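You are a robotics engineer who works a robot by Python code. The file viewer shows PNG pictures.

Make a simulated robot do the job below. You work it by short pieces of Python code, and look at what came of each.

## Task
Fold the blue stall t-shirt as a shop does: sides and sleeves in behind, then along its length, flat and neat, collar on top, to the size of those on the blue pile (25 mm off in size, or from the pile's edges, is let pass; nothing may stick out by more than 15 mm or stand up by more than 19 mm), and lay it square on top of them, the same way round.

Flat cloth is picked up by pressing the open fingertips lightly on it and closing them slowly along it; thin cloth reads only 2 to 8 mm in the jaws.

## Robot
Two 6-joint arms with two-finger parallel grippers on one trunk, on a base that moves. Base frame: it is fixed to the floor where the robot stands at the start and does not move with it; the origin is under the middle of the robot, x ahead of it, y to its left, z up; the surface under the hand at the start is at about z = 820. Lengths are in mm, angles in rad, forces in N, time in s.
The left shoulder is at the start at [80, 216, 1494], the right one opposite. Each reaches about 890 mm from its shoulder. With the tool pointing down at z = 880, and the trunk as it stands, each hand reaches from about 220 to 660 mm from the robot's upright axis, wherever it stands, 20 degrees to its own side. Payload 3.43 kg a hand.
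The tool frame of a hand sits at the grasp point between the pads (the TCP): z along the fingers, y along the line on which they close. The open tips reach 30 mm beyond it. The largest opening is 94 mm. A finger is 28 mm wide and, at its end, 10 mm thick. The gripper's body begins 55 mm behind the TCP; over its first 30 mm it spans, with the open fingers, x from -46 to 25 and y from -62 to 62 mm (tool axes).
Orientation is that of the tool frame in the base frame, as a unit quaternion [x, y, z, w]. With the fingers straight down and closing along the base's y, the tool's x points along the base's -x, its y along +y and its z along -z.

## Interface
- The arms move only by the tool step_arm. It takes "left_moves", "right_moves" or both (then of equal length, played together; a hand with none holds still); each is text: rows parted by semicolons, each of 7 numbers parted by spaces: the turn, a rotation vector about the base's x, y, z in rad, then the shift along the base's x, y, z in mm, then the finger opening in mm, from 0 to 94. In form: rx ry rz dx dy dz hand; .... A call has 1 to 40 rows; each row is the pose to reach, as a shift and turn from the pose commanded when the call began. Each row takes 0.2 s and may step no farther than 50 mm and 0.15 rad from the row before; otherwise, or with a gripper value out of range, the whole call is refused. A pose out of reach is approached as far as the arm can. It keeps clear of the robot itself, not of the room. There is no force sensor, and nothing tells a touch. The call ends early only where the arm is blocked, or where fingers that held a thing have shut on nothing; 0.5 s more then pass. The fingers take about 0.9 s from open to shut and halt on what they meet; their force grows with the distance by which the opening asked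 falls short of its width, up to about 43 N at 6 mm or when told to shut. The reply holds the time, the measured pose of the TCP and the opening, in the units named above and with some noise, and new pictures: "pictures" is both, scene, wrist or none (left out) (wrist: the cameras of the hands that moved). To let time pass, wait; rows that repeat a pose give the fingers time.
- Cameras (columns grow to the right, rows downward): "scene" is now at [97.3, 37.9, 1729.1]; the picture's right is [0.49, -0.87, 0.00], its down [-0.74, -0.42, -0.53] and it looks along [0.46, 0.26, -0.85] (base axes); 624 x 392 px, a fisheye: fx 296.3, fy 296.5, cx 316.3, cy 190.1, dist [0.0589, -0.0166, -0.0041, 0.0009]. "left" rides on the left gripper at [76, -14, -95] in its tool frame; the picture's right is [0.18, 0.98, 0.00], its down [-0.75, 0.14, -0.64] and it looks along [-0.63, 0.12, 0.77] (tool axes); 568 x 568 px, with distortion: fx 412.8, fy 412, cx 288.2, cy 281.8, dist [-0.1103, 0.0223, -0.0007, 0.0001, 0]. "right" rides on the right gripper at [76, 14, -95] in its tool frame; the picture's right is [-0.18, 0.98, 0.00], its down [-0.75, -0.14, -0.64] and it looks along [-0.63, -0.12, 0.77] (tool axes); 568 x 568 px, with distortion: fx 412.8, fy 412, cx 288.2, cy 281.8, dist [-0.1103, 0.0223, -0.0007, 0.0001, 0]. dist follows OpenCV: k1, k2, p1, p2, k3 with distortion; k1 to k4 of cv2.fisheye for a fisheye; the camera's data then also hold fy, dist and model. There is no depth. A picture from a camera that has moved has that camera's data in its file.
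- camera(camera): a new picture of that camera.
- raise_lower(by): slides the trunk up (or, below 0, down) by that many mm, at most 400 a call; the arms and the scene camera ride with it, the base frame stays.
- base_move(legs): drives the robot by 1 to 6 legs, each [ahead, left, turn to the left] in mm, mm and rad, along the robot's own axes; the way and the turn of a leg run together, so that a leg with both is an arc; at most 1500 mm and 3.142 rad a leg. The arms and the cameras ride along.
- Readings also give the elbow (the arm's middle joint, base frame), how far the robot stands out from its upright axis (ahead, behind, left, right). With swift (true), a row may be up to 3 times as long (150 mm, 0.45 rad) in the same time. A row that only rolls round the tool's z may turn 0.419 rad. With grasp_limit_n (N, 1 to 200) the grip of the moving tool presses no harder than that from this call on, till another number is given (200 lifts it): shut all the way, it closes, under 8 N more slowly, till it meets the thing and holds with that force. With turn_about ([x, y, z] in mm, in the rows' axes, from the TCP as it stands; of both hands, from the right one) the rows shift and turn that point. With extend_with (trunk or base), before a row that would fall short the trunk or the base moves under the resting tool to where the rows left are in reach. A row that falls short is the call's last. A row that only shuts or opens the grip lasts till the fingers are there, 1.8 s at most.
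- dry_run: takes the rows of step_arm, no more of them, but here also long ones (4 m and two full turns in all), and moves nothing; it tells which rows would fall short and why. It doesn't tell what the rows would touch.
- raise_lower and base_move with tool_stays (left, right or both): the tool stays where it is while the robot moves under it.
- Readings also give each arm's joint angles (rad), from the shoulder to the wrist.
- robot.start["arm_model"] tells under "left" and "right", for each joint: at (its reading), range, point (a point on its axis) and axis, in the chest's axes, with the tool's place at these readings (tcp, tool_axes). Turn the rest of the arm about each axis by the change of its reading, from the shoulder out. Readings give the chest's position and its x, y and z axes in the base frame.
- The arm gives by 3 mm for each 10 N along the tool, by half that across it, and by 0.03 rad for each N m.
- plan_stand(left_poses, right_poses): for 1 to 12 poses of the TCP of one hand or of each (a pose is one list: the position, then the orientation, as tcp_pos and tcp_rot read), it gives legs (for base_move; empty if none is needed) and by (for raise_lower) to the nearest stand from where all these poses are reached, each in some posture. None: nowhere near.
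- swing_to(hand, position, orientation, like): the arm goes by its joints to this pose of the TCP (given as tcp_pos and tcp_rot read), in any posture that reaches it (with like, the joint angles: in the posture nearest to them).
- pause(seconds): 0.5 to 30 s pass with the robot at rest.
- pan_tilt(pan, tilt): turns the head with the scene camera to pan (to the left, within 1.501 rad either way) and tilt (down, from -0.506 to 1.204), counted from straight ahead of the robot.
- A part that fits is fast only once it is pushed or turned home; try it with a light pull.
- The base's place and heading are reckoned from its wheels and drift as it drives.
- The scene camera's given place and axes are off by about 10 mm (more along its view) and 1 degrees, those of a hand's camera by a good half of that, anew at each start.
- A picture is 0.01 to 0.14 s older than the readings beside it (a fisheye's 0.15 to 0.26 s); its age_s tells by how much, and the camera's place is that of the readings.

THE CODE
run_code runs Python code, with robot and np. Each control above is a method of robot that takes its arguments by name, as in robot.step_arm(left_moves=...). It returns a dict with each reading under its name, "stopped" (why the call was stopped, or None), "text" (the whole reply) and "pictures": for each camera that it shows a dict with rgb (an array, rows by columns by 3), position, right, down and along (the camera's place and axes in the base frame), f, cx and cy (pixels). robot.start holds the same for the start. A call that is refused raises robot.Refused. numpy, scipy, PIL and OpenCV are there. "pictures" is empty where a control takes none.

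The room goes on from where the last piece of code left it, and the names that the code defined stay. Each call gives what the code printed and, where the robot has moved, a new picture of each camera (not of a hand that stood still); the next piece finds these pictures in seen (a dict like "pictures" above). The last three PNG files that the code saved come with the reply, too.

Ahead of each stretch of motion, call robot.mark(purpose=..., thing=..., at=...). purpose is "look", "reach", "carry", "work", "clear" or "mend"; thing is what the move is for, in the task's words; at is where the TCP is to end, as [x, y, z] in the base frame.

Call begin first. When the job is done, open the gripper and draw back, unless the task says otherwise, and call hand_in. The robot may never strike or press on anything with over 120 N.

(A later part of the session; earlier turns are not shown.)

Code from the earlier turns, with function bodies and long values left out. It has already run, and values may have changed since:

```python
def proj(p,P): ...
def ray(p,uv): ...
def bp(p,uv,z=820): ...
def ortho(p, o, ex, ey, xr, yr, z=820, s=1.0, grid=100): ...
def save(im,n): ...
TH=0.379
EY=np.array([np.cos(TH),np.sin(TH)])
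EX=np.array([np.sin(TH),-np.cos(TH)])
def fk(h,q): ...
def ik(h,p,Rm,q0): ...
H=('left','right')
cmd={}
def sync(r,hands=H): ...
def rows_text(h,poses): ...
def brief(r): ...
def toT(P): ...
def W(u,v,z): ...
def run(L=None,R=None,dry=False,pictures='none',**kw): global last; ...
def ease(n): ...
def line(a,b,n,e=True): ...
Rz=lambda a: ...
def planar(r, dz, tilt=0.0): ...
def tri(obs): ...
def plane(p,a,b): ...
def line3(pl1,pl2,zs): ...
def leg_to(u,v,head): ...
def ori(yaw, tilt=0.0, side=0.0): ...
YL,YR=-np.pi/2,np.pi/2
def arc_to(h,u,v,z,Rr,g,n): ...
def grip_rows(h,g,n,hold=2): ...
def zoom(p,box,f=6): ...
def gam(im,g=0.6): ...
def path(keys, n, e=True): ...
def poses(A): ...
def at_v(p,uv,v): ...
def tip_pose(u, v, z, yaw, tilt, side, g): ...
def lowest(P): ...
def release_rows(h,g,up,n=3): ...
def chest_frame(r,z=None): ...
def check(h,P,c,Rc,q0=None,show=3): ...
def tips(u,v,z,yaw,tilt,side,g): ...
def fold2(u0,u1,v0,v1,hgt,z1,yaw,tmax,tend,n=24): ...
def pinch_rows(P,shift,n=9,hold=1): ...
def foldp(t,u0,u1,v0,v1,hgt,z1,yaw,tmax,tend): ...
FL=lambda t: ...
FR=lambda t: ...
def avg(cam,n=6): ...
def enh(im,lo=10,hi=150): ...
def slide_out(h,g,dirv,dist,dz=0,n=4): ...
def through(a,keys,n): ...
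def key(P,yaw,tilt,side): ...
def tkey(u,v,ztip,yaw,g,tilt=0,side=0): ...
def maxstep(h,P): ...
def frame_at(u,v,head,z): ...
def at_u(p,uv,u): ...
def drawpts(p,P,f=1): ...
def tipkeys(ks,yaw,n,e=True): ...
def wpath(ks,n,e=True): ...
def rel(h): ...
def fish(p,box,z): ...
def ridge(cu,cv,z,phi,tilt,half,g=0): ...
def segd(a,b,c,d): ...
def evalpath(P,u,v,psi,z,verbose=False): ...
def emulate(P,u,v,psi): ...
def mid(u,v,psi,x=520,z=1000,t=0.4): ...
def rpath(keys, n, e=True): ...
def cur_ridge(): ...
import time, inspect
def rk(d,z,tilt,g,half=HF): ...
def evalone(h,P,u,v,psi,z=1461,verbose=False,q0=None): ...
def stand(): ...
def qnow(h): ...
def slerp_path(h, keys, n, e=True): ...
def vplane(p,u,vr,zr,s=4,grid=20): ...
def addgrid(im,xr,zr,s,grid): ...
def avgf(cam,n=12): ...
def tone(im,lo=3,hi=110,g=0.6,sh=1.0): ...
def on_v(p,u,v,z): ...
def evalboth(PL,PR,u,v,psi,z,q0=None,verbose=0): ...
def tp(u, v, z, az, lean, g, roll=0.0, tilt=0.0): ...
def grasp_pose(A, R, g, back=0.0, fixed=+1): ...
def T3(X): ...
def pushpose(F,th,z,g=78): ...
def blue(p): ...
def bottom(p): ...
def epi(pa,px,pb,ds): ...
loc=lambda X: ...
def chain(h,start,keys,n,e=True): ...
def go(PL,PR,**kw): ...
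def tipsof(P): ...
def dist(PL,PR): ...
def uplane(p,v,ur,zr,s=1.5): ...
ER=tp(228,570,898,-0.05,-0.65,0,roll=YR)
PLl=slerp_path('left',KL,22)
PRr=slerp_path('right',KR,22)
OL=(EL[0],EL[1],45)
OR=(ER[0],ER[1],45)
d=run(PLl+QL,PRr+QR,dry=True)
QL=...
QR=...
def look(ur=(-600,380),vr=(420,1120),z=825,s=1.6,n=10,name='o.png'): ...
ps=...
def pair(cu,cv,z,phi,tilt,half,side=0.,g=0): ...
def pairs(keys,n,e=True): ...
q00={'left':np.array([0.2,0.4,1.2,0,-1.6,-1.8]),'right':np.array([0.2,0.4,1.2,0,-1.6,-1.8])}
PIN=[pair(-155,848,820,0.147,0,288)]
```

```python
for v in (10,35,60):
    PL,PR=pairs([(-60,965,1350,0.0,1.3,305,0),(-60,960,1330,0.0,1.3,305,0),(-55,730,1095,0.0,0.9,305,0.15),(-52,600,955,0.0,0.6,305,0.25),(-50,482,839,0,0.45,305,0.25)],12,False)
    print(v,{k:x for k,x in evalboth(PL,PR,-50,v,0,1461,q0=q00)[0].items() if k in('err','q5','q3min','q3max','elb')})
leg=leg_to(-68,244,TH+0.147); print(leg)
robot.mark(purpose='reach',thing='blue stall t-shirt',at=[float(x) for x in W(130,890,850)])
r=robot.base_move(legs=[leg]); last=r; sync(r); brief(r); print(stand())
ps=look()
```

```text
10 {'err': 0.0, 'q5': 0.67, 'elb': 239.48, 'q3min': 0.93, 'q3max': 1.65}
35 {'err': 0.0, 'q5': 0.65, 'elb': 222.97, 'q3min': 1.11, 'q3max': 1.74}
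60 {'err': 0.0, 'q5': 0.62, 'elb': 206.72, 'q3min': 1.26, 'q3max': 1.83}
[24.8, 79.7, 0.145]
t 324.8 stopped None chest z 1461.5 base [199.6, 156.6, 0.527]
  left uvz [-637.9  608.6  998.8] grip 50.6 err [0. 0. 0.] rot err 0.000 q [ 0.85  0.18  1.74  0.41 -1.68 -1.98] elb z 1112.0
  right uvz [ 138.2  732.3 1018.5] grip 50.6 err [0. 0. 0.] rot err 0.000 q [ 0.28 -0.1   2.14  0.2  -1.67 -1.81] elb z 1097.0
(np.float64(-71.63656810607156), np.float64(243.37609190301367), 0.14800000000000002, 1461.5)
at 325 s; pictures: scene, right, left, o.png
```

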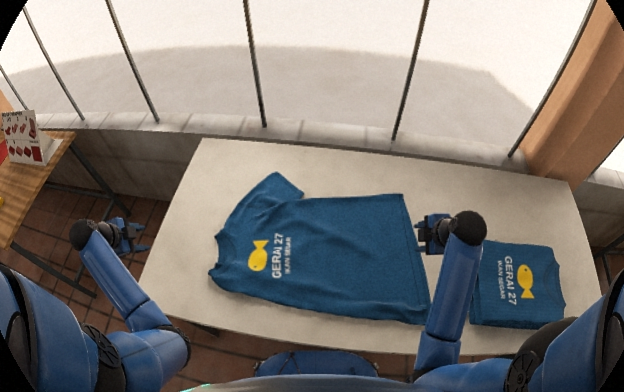

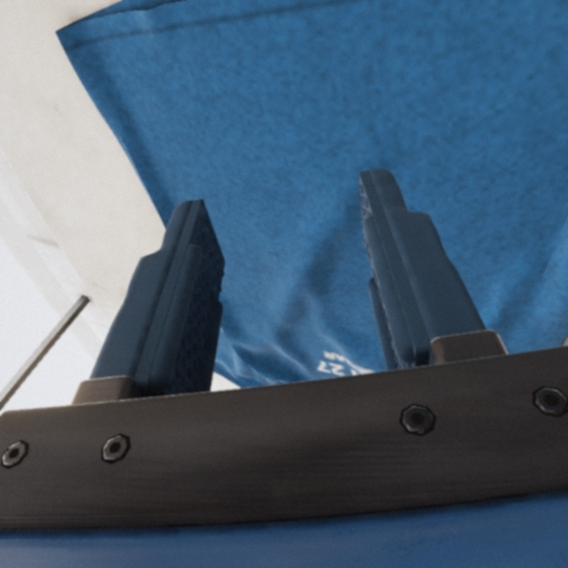

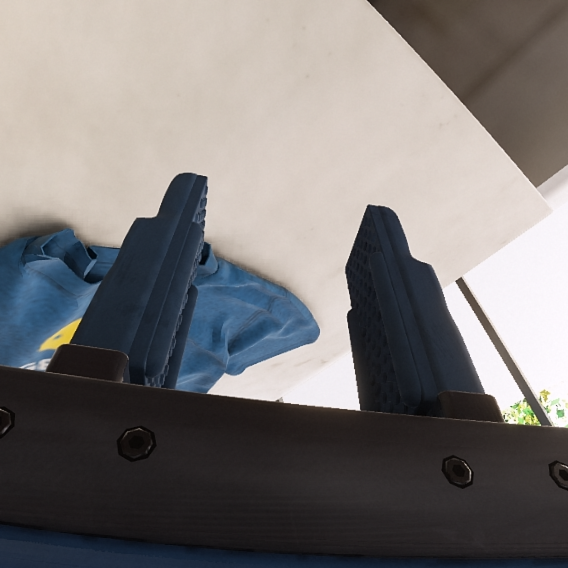

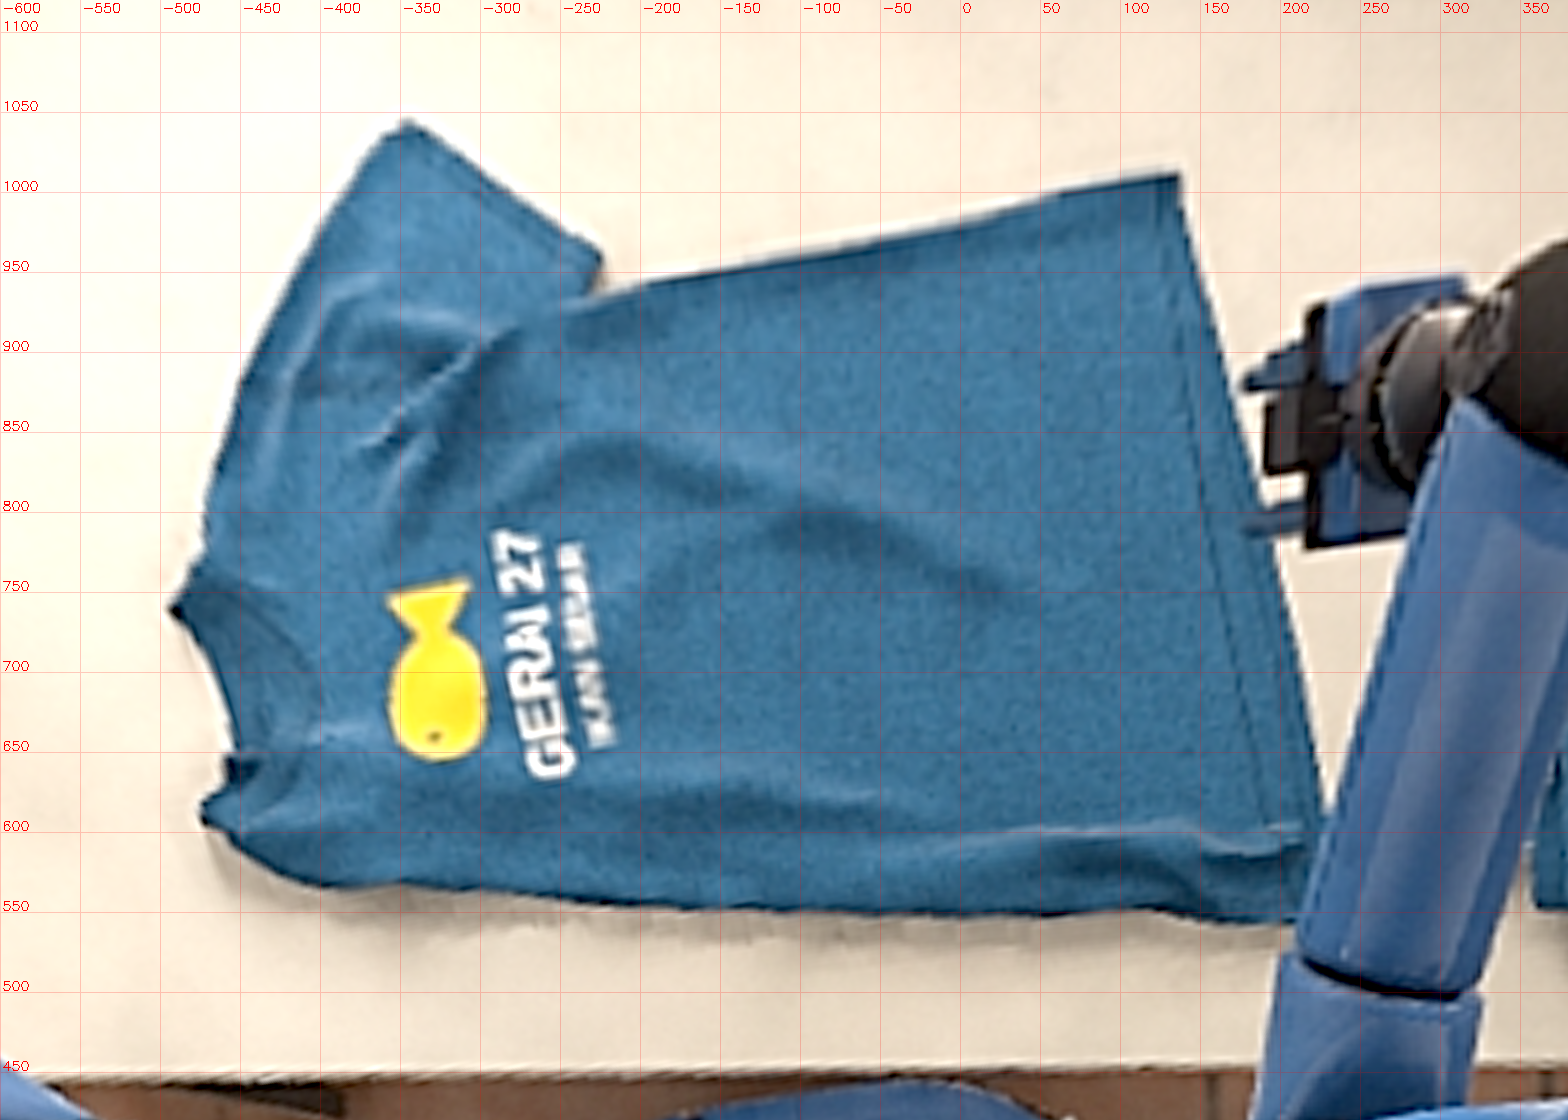

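```python
ph=0.2
aL=tp(-455,803,905,ph,0,44,roll=YL); aR=tp(145,890,905,ph,0,44,roll=YR)
PLl=slerp_path('left',[aL],10); PRr=slerp_path('right',[aR],10)
if go(PLl,PRr):
    pl=avgf('left',5); pr=avgf('right',5); v11=dict(l=pl,r=pr)
    a=addgrid(tone(ortho(pl,(0,0),EX,EY,(-540,-380),(690,930),z=828,s=4,grid=0),lo=5,hi=200,g=0.7,sh=0.7),(-540,-380),(690,930),4,20)
    b=addgrid(tone(ortho(pr,(0,0),EX,EY,(70,230),(800,1040),z=825,s=4,grid=0),lo=5,hi=200,g=0.7,sh=0.7),(70,230),(800,1040),4,20)
    save(np.hstack([a,b]),'o.png')
```

```text
every row is in reach
t 327.9 stopped None chest z 1461.5 base [199.6, 156.6, 0.527]
  left uvz [-451.4  802.5  938.1] grip 44.6 err [ 0.8 -3.5  3.1] rot err 0.005 q [ 0.15  0.52  1.1  -0.   -1.62 -1.67] elb z 1165.0
  right uvz [149.2 889.7 933.9] grip 44.6 err [ 1.3 -4.  -1.1] rot err 0.010 q [ 0.18  0.52  1.08  0.01 -1.6  -1.8 ] elb z 1166.0
at 328 s; pictures: scene, right, left, o.png
```

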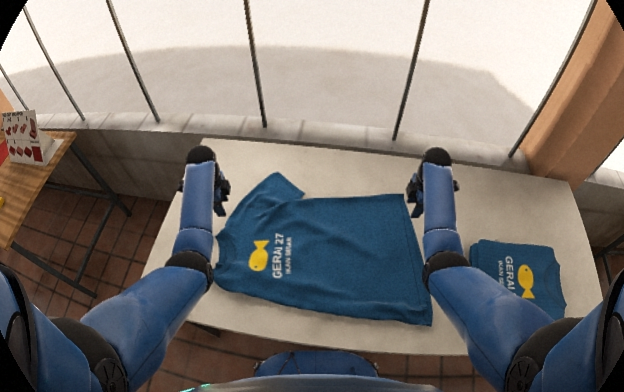

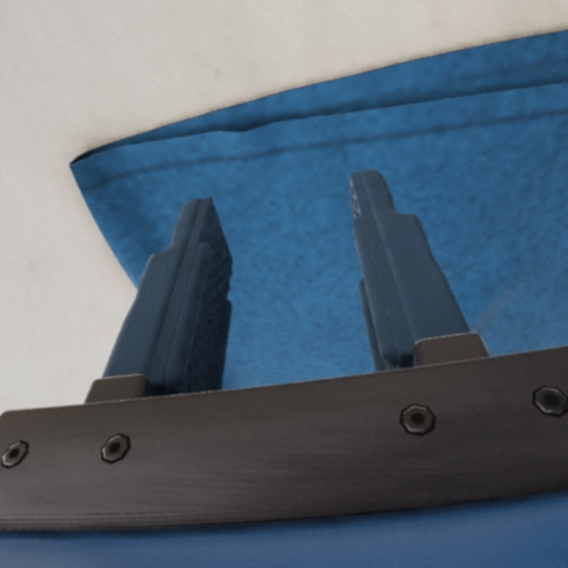

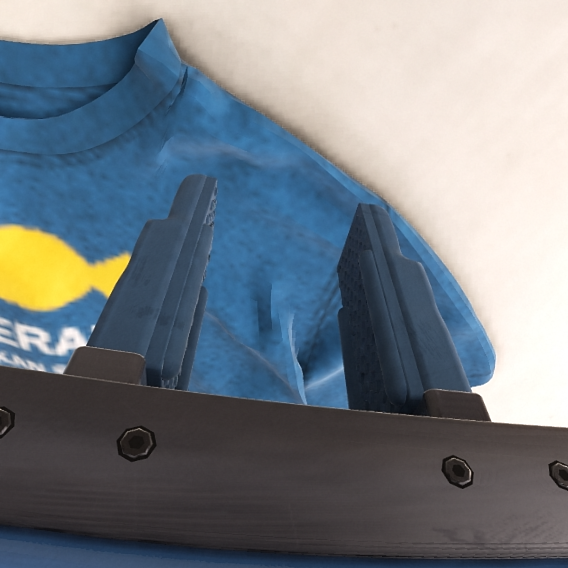

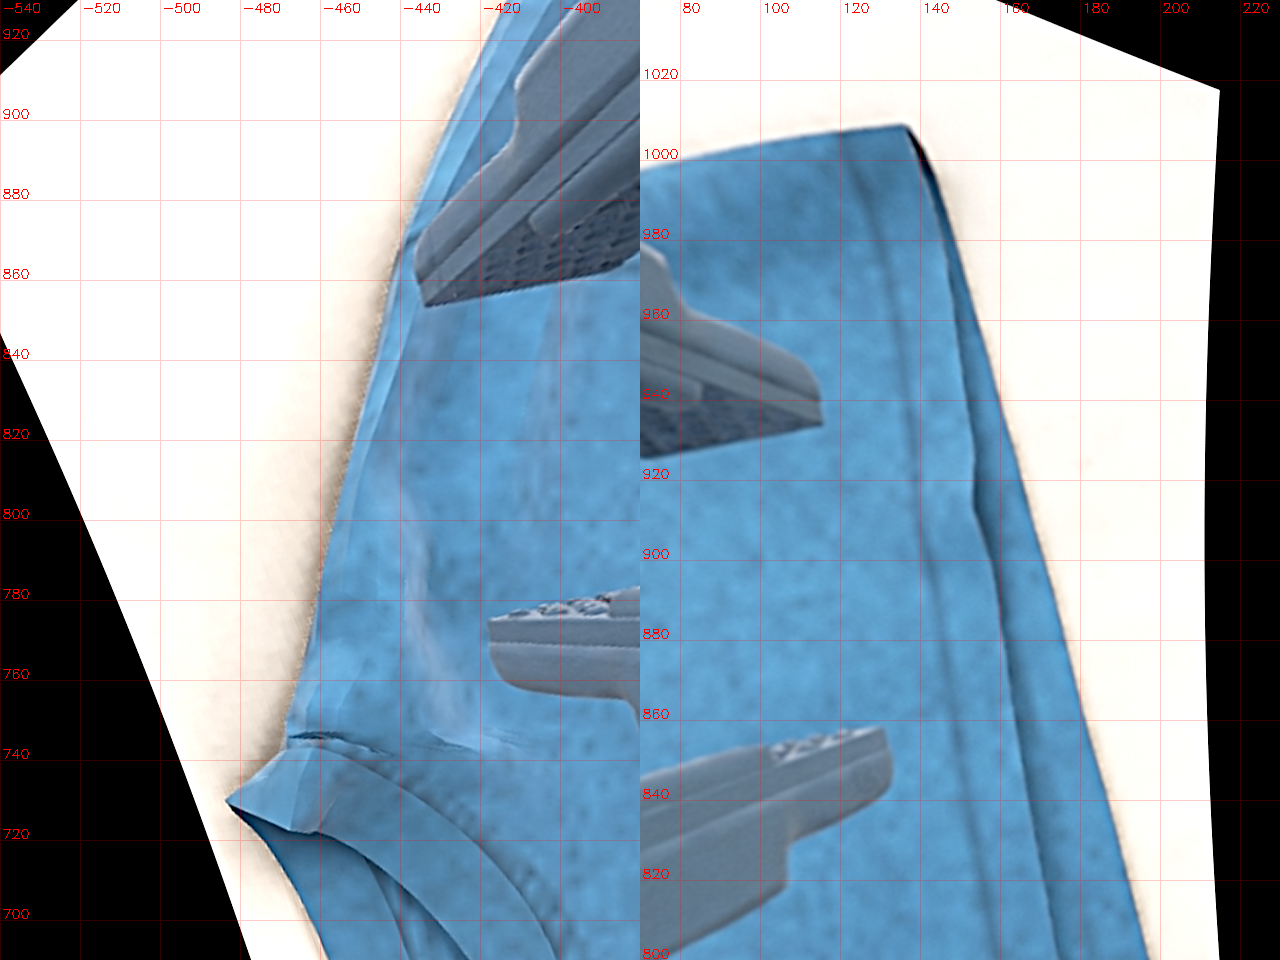

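```python
ph=0.16
gL=tp(-430,799,820,ph,0,44,roll=YL); gR=tp(131,888,820,ph,0,44,roll=YR)
up=lambda P,dz,g=None:(P[0]+np.array([0,0,dz]),P[1],P[2] if g is None else g)
PLl=slerp_path('left',[up(gL,30),gL],7); PRr=slerp_path('right',[up(gR,30),gR],7)
robot.mark(purpose='reach',thing='blue stall t-shirt',at=[float(x) for x in gR[0]])
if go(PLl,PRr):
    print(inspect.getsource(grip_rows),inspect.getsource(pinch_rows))
```

```text
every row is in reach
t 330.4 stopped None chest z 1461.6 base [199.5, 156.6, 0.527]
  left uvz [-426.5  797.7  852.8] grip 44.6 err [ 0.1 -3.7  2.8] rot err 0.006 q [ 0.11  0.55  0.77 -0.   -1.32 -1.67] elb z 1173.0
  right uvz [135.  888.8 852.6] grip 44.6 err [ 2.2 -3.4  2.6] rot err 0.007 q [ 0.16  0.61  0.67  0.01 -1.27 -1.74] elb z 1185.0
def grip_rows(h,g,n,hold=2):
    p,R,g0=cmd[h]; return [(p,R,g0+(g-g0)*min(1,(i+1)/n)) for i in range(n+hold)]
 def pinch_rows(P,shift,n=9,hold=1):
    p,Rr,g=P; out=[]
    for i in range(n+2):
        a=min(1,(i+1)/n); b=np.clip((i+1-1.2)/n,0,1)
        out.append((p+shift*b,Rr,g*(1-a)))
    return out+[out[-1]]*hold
at 330 s; pictures: scene, right, left
```

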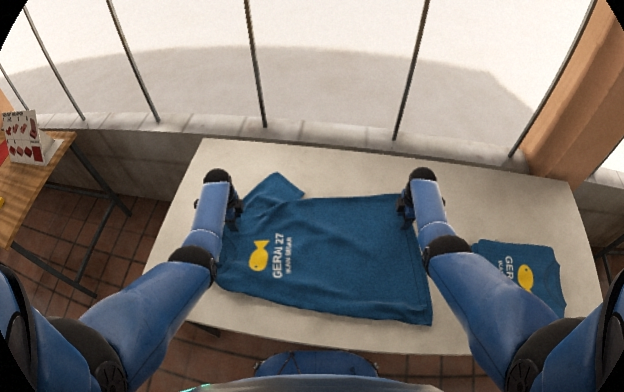

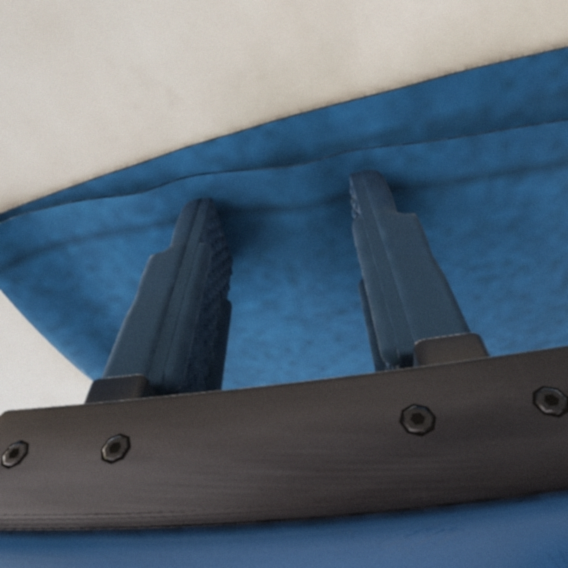

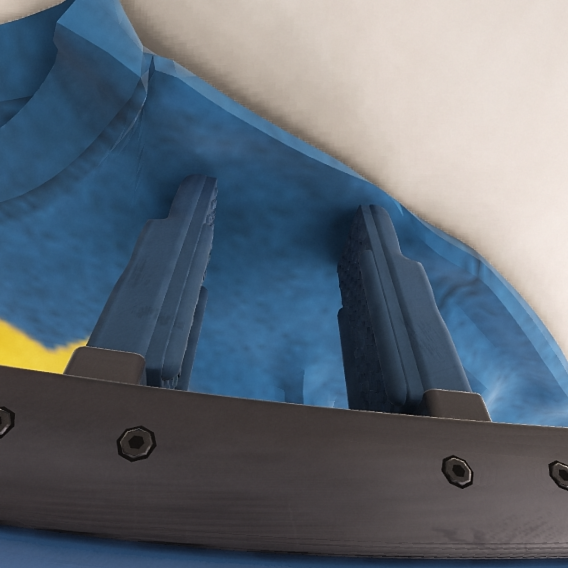

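```python
run([up(gL,0,22),up(gL,0,0)],[up(gR,0,22),up(gR,0,0)])
if min(last['left_grip_width'],last['right_grip_width'])>2:
    c=(np.array([-430,799])+[131,888])/2; hf=np.hypot(561,89)/2; ph=np.arctan2(89,561)
    PLl,PRr=pairs([(c[0],c[1],820,ph,0,hf,0),(c[0]+2,c[1],880,ph,0.1,hf+3,0),(-135,850,1020,0.13,0.5,hf+9,0),(-95,890,1200,0.07,0.95,hf+12,0),(-60,960,1385,0.0,1.28,hf+12,0)],22)
    robot.mark(purpose='work',thing='blue stall t-shirt',at=[float(x) for x in PRr[-1][0]])
    if go(PLl,PRr):
        time.sleep(1); ps=avgf('scene',10)
        save(addgrid(tone(uplane(ps,960,(-480,370),(780,1450),1.7),lo=0,hi=170,g=0.6,sh=0.8),(-480,370),(780,1450),1.7,50),'s.png')
```

```text
t 337.1 stopped None chest z 1461.5 base [199.5, 156.6, 0.527]
  left uvz [-426.2  798.3  853.4] grip 4.1 err [ 0.8 -3.8  3.4] rot err 0.005 q [ 0.11  0.56  0.76 -0.   -1.32 -1.67] elb z 1173.0
  right uvz [134.9 888.5 852.5] grip 4.5 err [ 1.9 -3.4  2.5] rot err 0.006 q [ 0.16  0.61  0.66  0.01 -1.27 -1.74] elb z 1186.0
every row is in reach
t 342.6 stopped None chest z 1461.5 base [199.5, 156.6, 0.527]
  left uvz [-351.9  930.5 1396.3] grip 4.0 err [ 0.8 -4.1  2.7] rot err 0.007 q [-0.02  0.66  1.96  0.12 -1.34 -1.64] elb z 1199.0
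  right uvz [ 239.8  931.1 1392.6] grip 4.3 err [ 1.3 -3.6 -1. ] rot err 0.007 q [ 0.43  0.57  2.15  0.28 -1.46 -1.69] elb z 1177.0
at 343 s; pictures: scene, right, left, s.png
```

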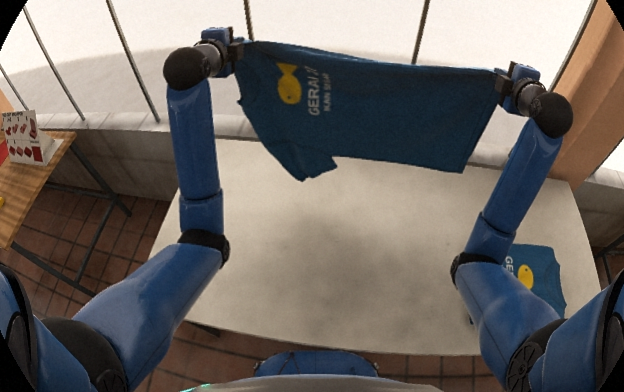

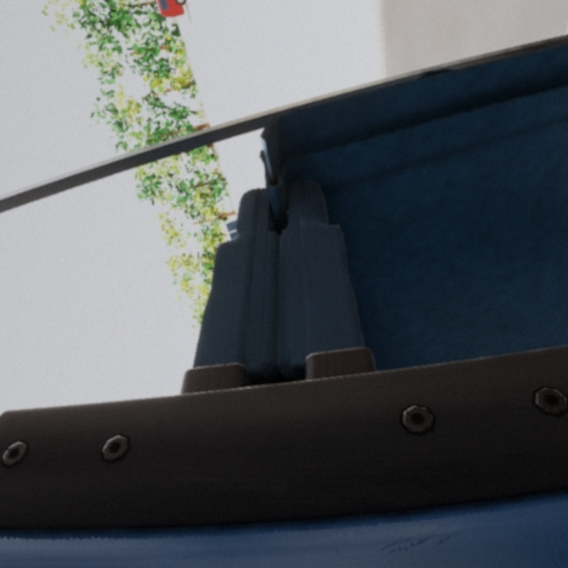

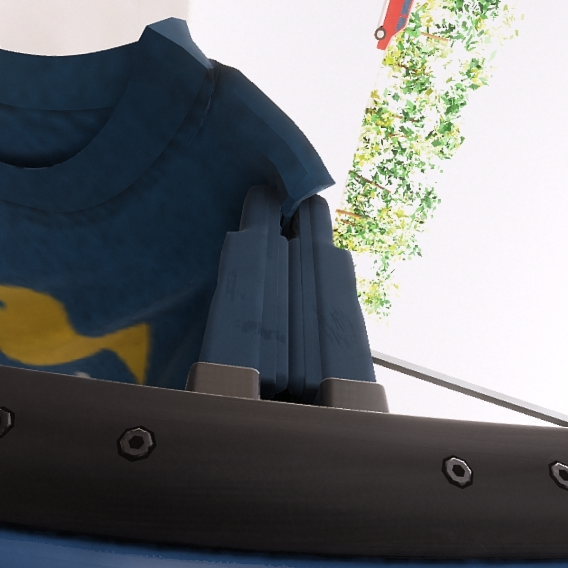

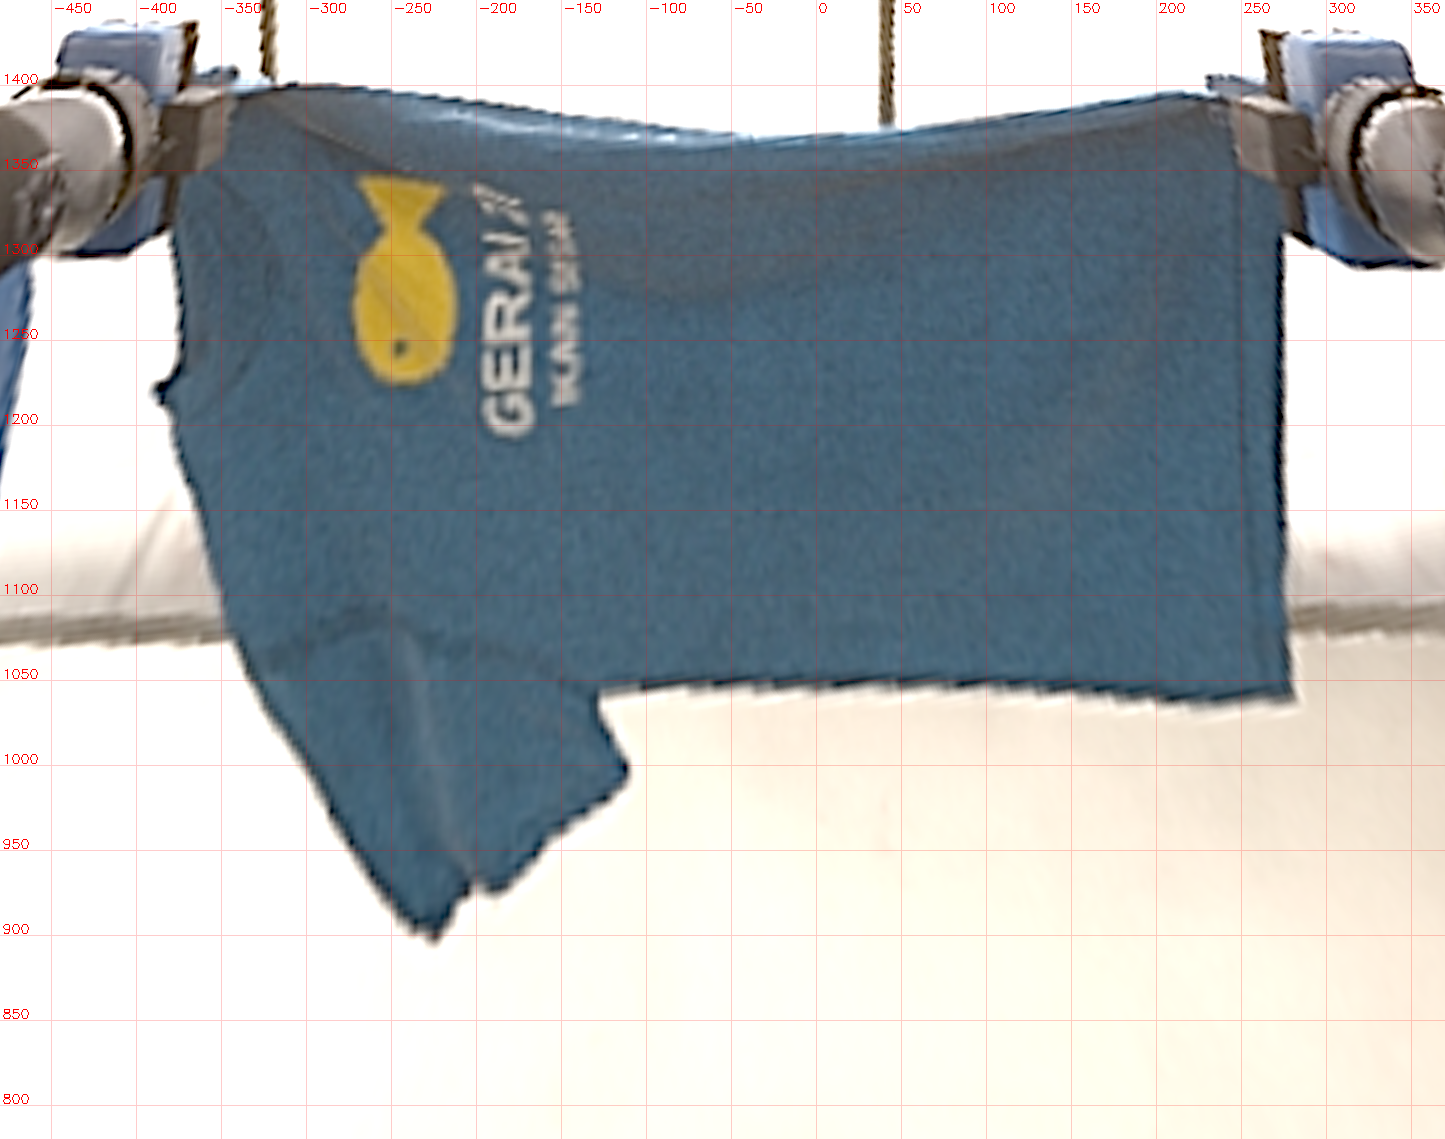

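```python
leg=leg_to(-55,42,TH); print(leg)
robot.mark(purpose='work',thing='blue stall t-shirt',at=[float(x) for x in cmd['right'][0]])
r=robot.base_move(legs=[leg],tool_stays='both'); last=r; print(r['stopped']); sync(r); brief(r); print(stand())
for h in H: print(T3(tipsof(cmd[h])))
HW=303
KEY=[(-58,985,1345,0.0,1.3,HW,0),(-58,975,1315,0.0,1.28,HW,0),(-55,735,1085,0.0,0.9,HW,0.15),(-52,605,955,0.0,0.62,HW,0.22),(-50,484,839,0,0.5,HW,0.15)]
def pkeys(KEY): 
    D=[pair(*k[:6],side=k[6]) for k in KEY]; return [d[0] for d in D],[d[1] for d in D]
KL,KR=pkeys(KEY); PLl=slerp_path('left',KL,30); PRr=slerp_path('right',KR,30)
print(dist(PLl,PRr)[::3],evalboth(PLl,PRr,*stand())[0]); d=run(PLl,PRr,dry=True)
```

```text
[-202.1, -1.7, -0.148]
None
t 348.1 stopped None chest z 1461.5 base [16.3, 59.6, 0.376]
  left uvz [-354.9  924.1 1396. ] grip 4.0 err [0. 0. 0.] rot err 0.000 q [ 0.14  1.03  1.14  0.17 -0.89 -1.72] elb z 1306.0
  right uvz [ 238.1  924.9 1392.3] grip 4.3 err [0. 0. 0.] rot err 0.000 q [ 0.13  1.02  1.14  0.17 -0.89 -1.71] elb z 1304.0
(np.float64(-49.3396280650557), np.float64(37.19477251445381), -0.0030000000000000027, 1461.5)
[-355.   952.8 1387.5]
[ 237.8  953.7 1383.7]
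[599, 606, 606, 606, 606, 606, 606, 606, 606, 606] {'err': 0.0, 'clear': 404.22, 'q5': 0.68, 'q5min': 0.65, 'elb': 208.2, 'q3min': 0.85, 'q3max': 1.74, 'q4': 0.45, 'q6': 2.15, 'dq': 0.1}
every row is in reach
at 349 s; pictures: scene, right, left
```

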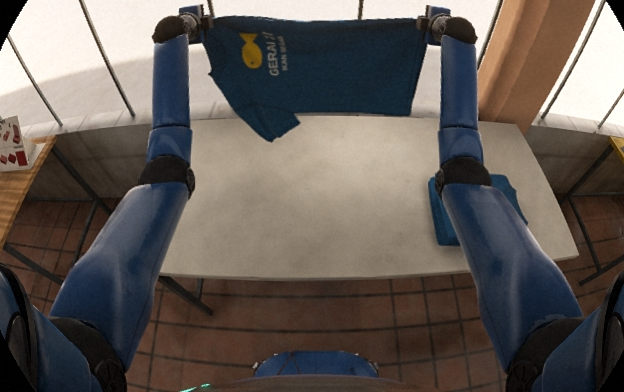

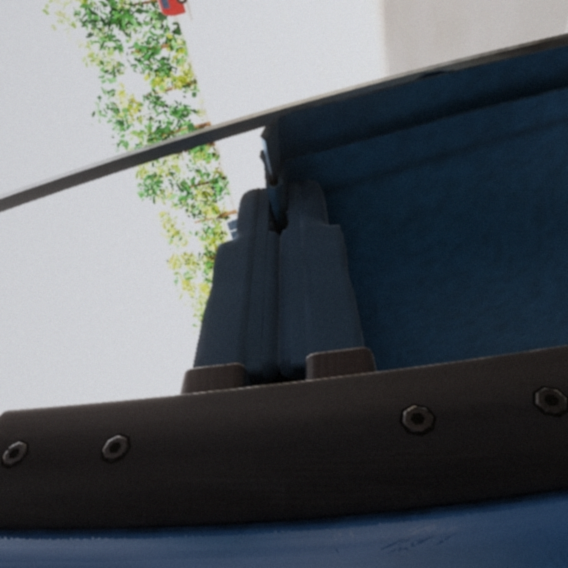

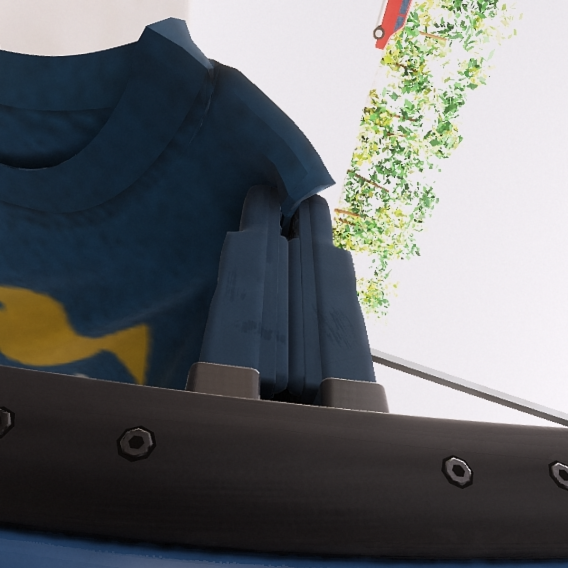

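```python
robot.mark(purpose='work',thing='blue stall t-shirt',at=[float(x) for x in PRr[-1][0]])
if go(PLl,PRr):
    ps=look((-520,400),(400,1080))
```

```text
every row is in reach
t 355.3 stopped None chest z 1461.5 base [16.4, 59.6, 0.376]
  left uvz [-357.4  469.6  865. ] grip 3.8 err [-0.2 -0.1 -0. ] rot err 0.002 q [ 0.44 -0.2   1.71  0.38 -1.14 -2.14] elb z 1099.0
  right uvz [257.2 468.7 865.3] grip 4.1 err [-1.1 -0.1  0.3] rot err 0.005 q [ 0.47 -0.2   1.71  0.39 -1.15 -2.17] elb z 1099.0
at 356 s; pictures: scene, right, left, o.png
```

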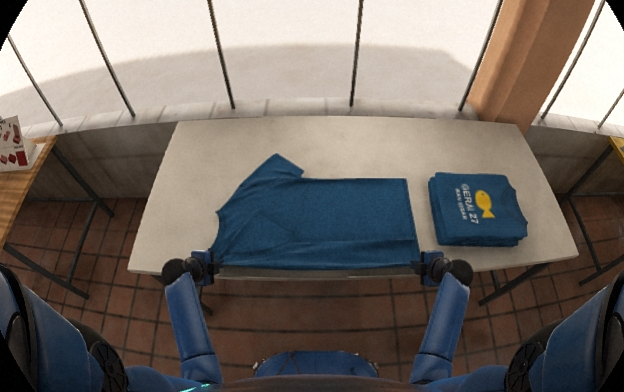

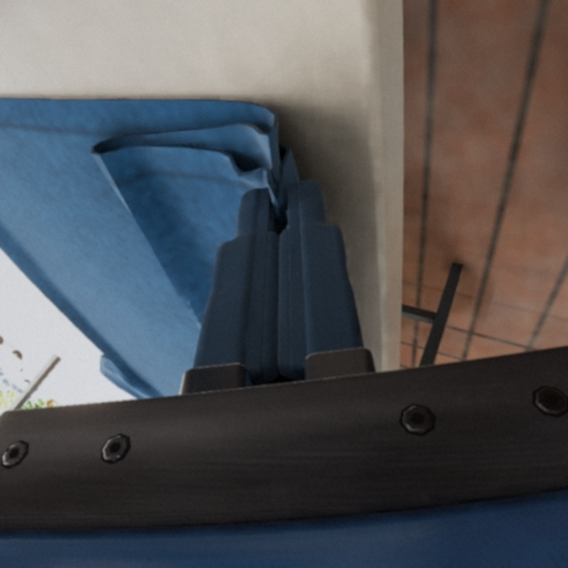

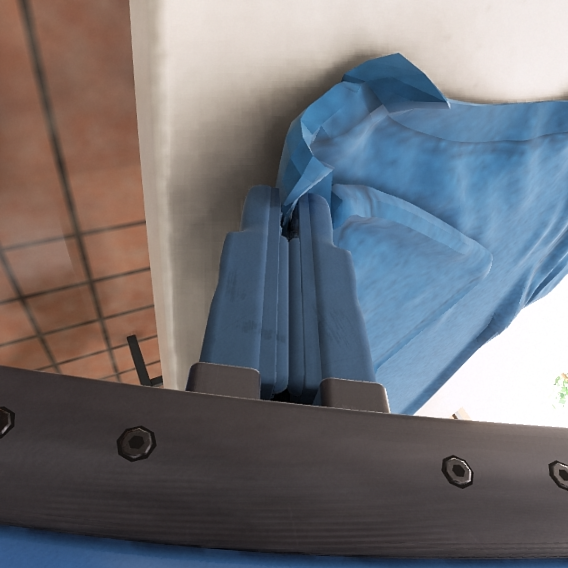

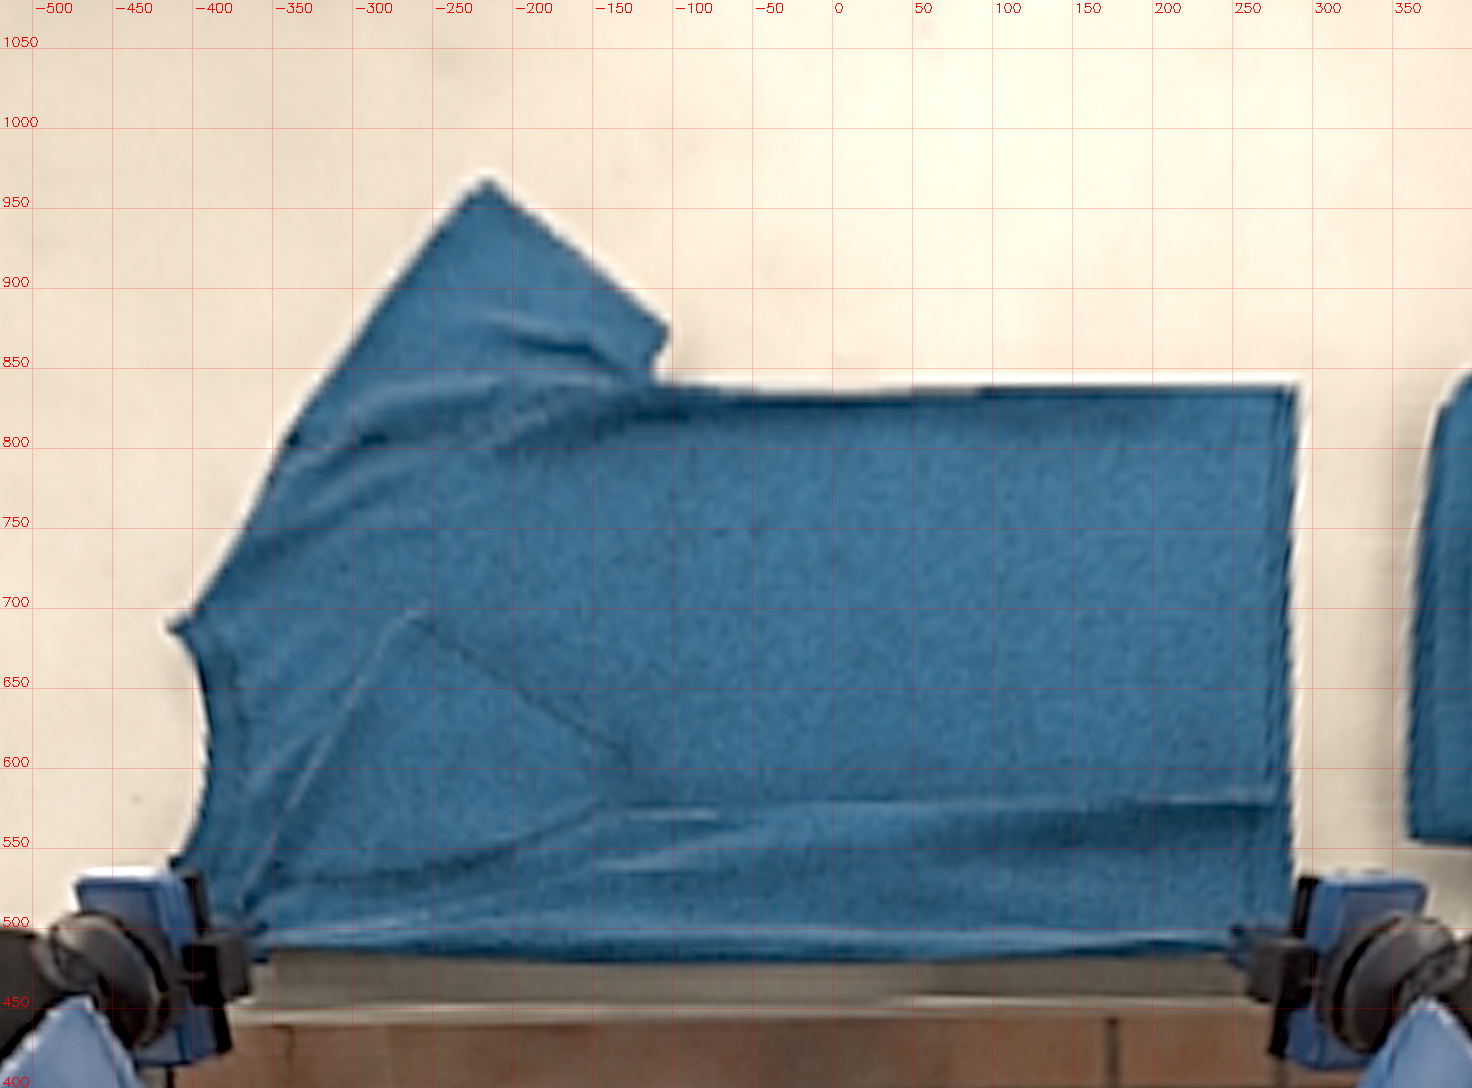

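```python
REL=[pair(-50,484,839,0,0.5,HW,0.15,24),pair(-50,476,841,0,0.47,HW,0.15,24),pair(-50,464,846,0,0.42,HW,0.15,24),pair(-50,456,858,0,0.38,HW,0.15,24),pair(-50,456,885,0,0.36,HW,0.15,26),pair(-45,475,920,0,0.34,HW-5,0.12,28),pair(-40,505,950,0,0.3,HW-15,0.08,30),pair(-35,535,965,0,0.28,HW-25,0.05,30)]
robot.mark(purpose='clear',thing='blue stall t-shirt',at=[float(x) for x in REL[-1][1][0]])
if go([p[0] for p in REL],[p[1] for p in REL]):
    ps=look((-520,400),(400,1080))
BL=[tips(-216,948,820,YL,0,0,30),tips(-216,850,945,YL,0.2,0,0),tips(-216,746,1035,YL,0.45,0,0),tips(-216,620,945,YL,0.35,0,0),tips(-216,535,845,YL,0.3,0,0)]
BR=[tips(262,820,820,YR,0,0,30),tips(262,785,865,YR,0.1,0,0),tips(262,746,905,YR,0.3,0,0),tips(262,700,870,YR,0.45,0,0),tips(262,662,842,YR,0.5,0,0)]
for u in (-180,-130,-80):
  for v in (225,250):
    for psi in (-0.4,-0.25,-0.1):
      for z in (1400,1340):
        w,_=evalboth(BL,BR,u,v,psi,z,q0=q00)
        if w['err']<1: print(u,v,psi,z,{k:w[k] for k in('q5','q3min','q3max','elb')})
```

```text
every row is in reach
t 359.3 stopped None chest z 1461.5 base [16.5, 59.7, 0.376]
  left uvz [-314.2  527.2  993.7] grip 30.8 err [ 0.5 -0.1 -0.1] rot err 0.006 q [ 0.16  0.03  1.95  0.1  -1.7  -1.72] elb z 1100.0
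  right uvz [244.  527.5 993.6] grip 30.2 err [ 0.5  0.8 -0.2] rot err 0.004 q [ 0.26  0.05  1.92  0.12 -1.71 -1.8 ] elb z 1101.0
-180 250 -0.25 1400 {'q5': 0.03, 'q3min': 0.38, 'q3max': 2.39, 'elb': 241.94}
-130 250 -0.25 1400 {'q5': 0.04, 'q3min': 0.59, 'q3max': 2.46, 'elb': 230.46}
-80 250 -0.4 1400 {'q5': 0.05, 'q3min': 0.23, 'q3max': 2.55, 'elb': 207.61}
-80 250 -0.25 1400 {'q5': 0.05, 'q3min': 0.67, 'q3max': 2.5, 'elb': 220.57}
at 359 s; pictures: scene, right, left, o.png
```

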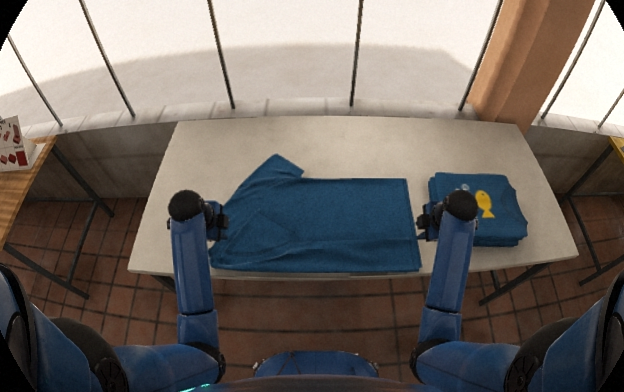

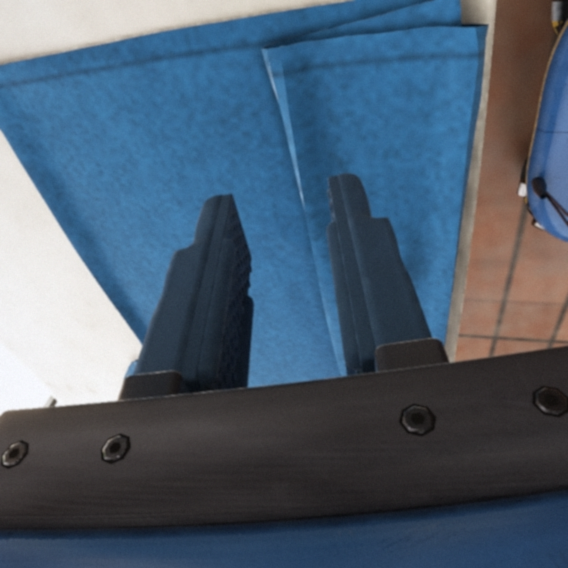

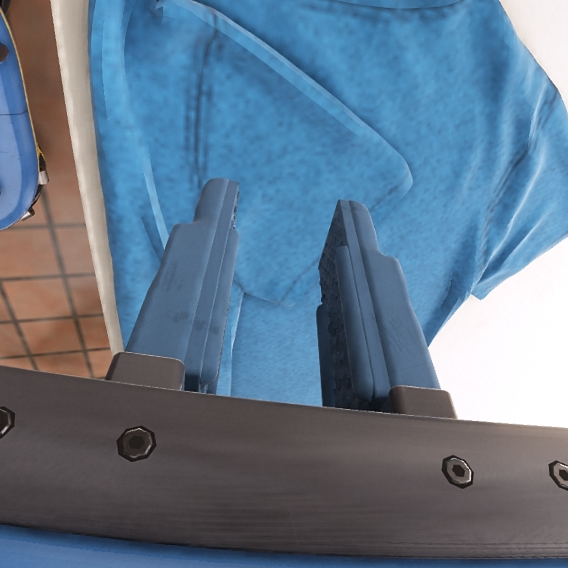

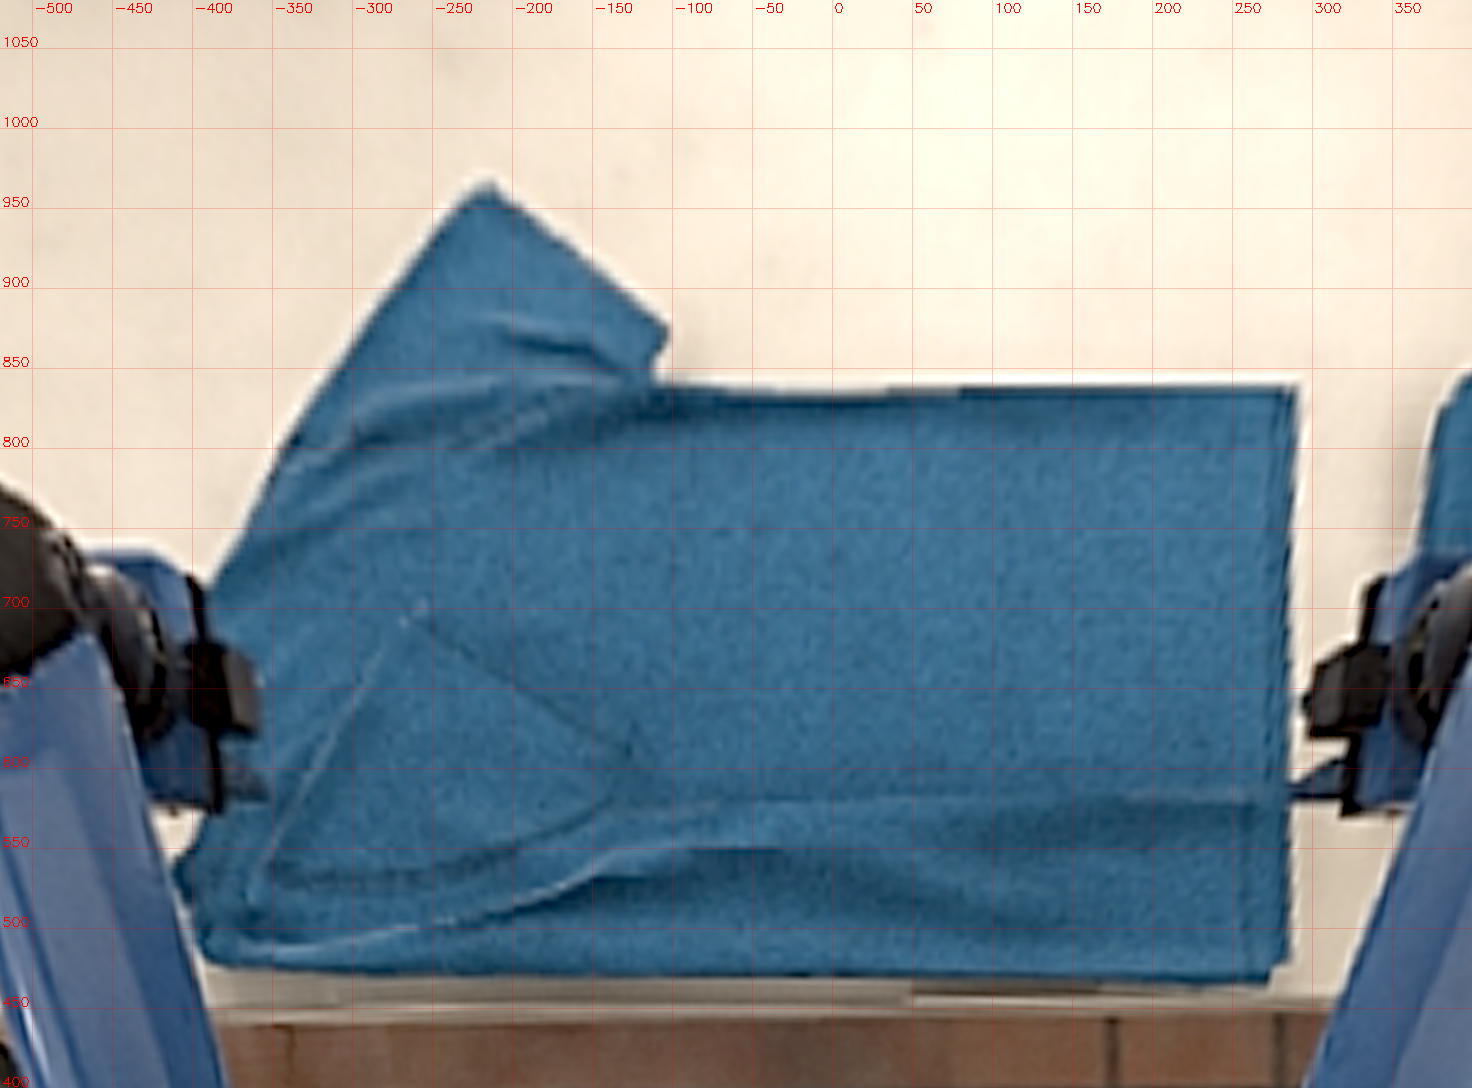

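```python
v12=dict(s=ps)
leg=leg_to(-125,252,TH-0.25); print(leg)
robot.mark(purpose='reach',thing='blue stall t-shirt',at=[float(x) for x in W(-216,948,850)])
r=robot.base_move(legs=[leg]); last=r; print(r['stopped']); sync(r)
r=robot.raise_lower(by=-60); last=r; sync(r); brief(r); print(stand())
ps=look((-520,400),(400,1080))
```

```text
[203.8, 102.4, -0.247]
None
t 363.2 stopped None chest z 1401.7 base [189.7, 215.3, 0.14]
  left uvz [-268.1  789.   934.9] grip 30.8 err [0. 0. 0.] rot err 0.000 q [ 0.16  0.03  1.95  0.09 -1.7  -1.71] elb z 1041.0
  right uvz [274.4 657.2 934.8] grip 30.2 err [0. 0. 0.] rot err 0.000 q [ 0.26  0.05  1.92  0.12 -1.71 -1.8 ] elb z 1042.0
(np.float64(-129.8338450188061), np.float64(255.89715255866494), -0.239, 1401.7)
at 363 s; pictures: scene, right, left, o.png
```

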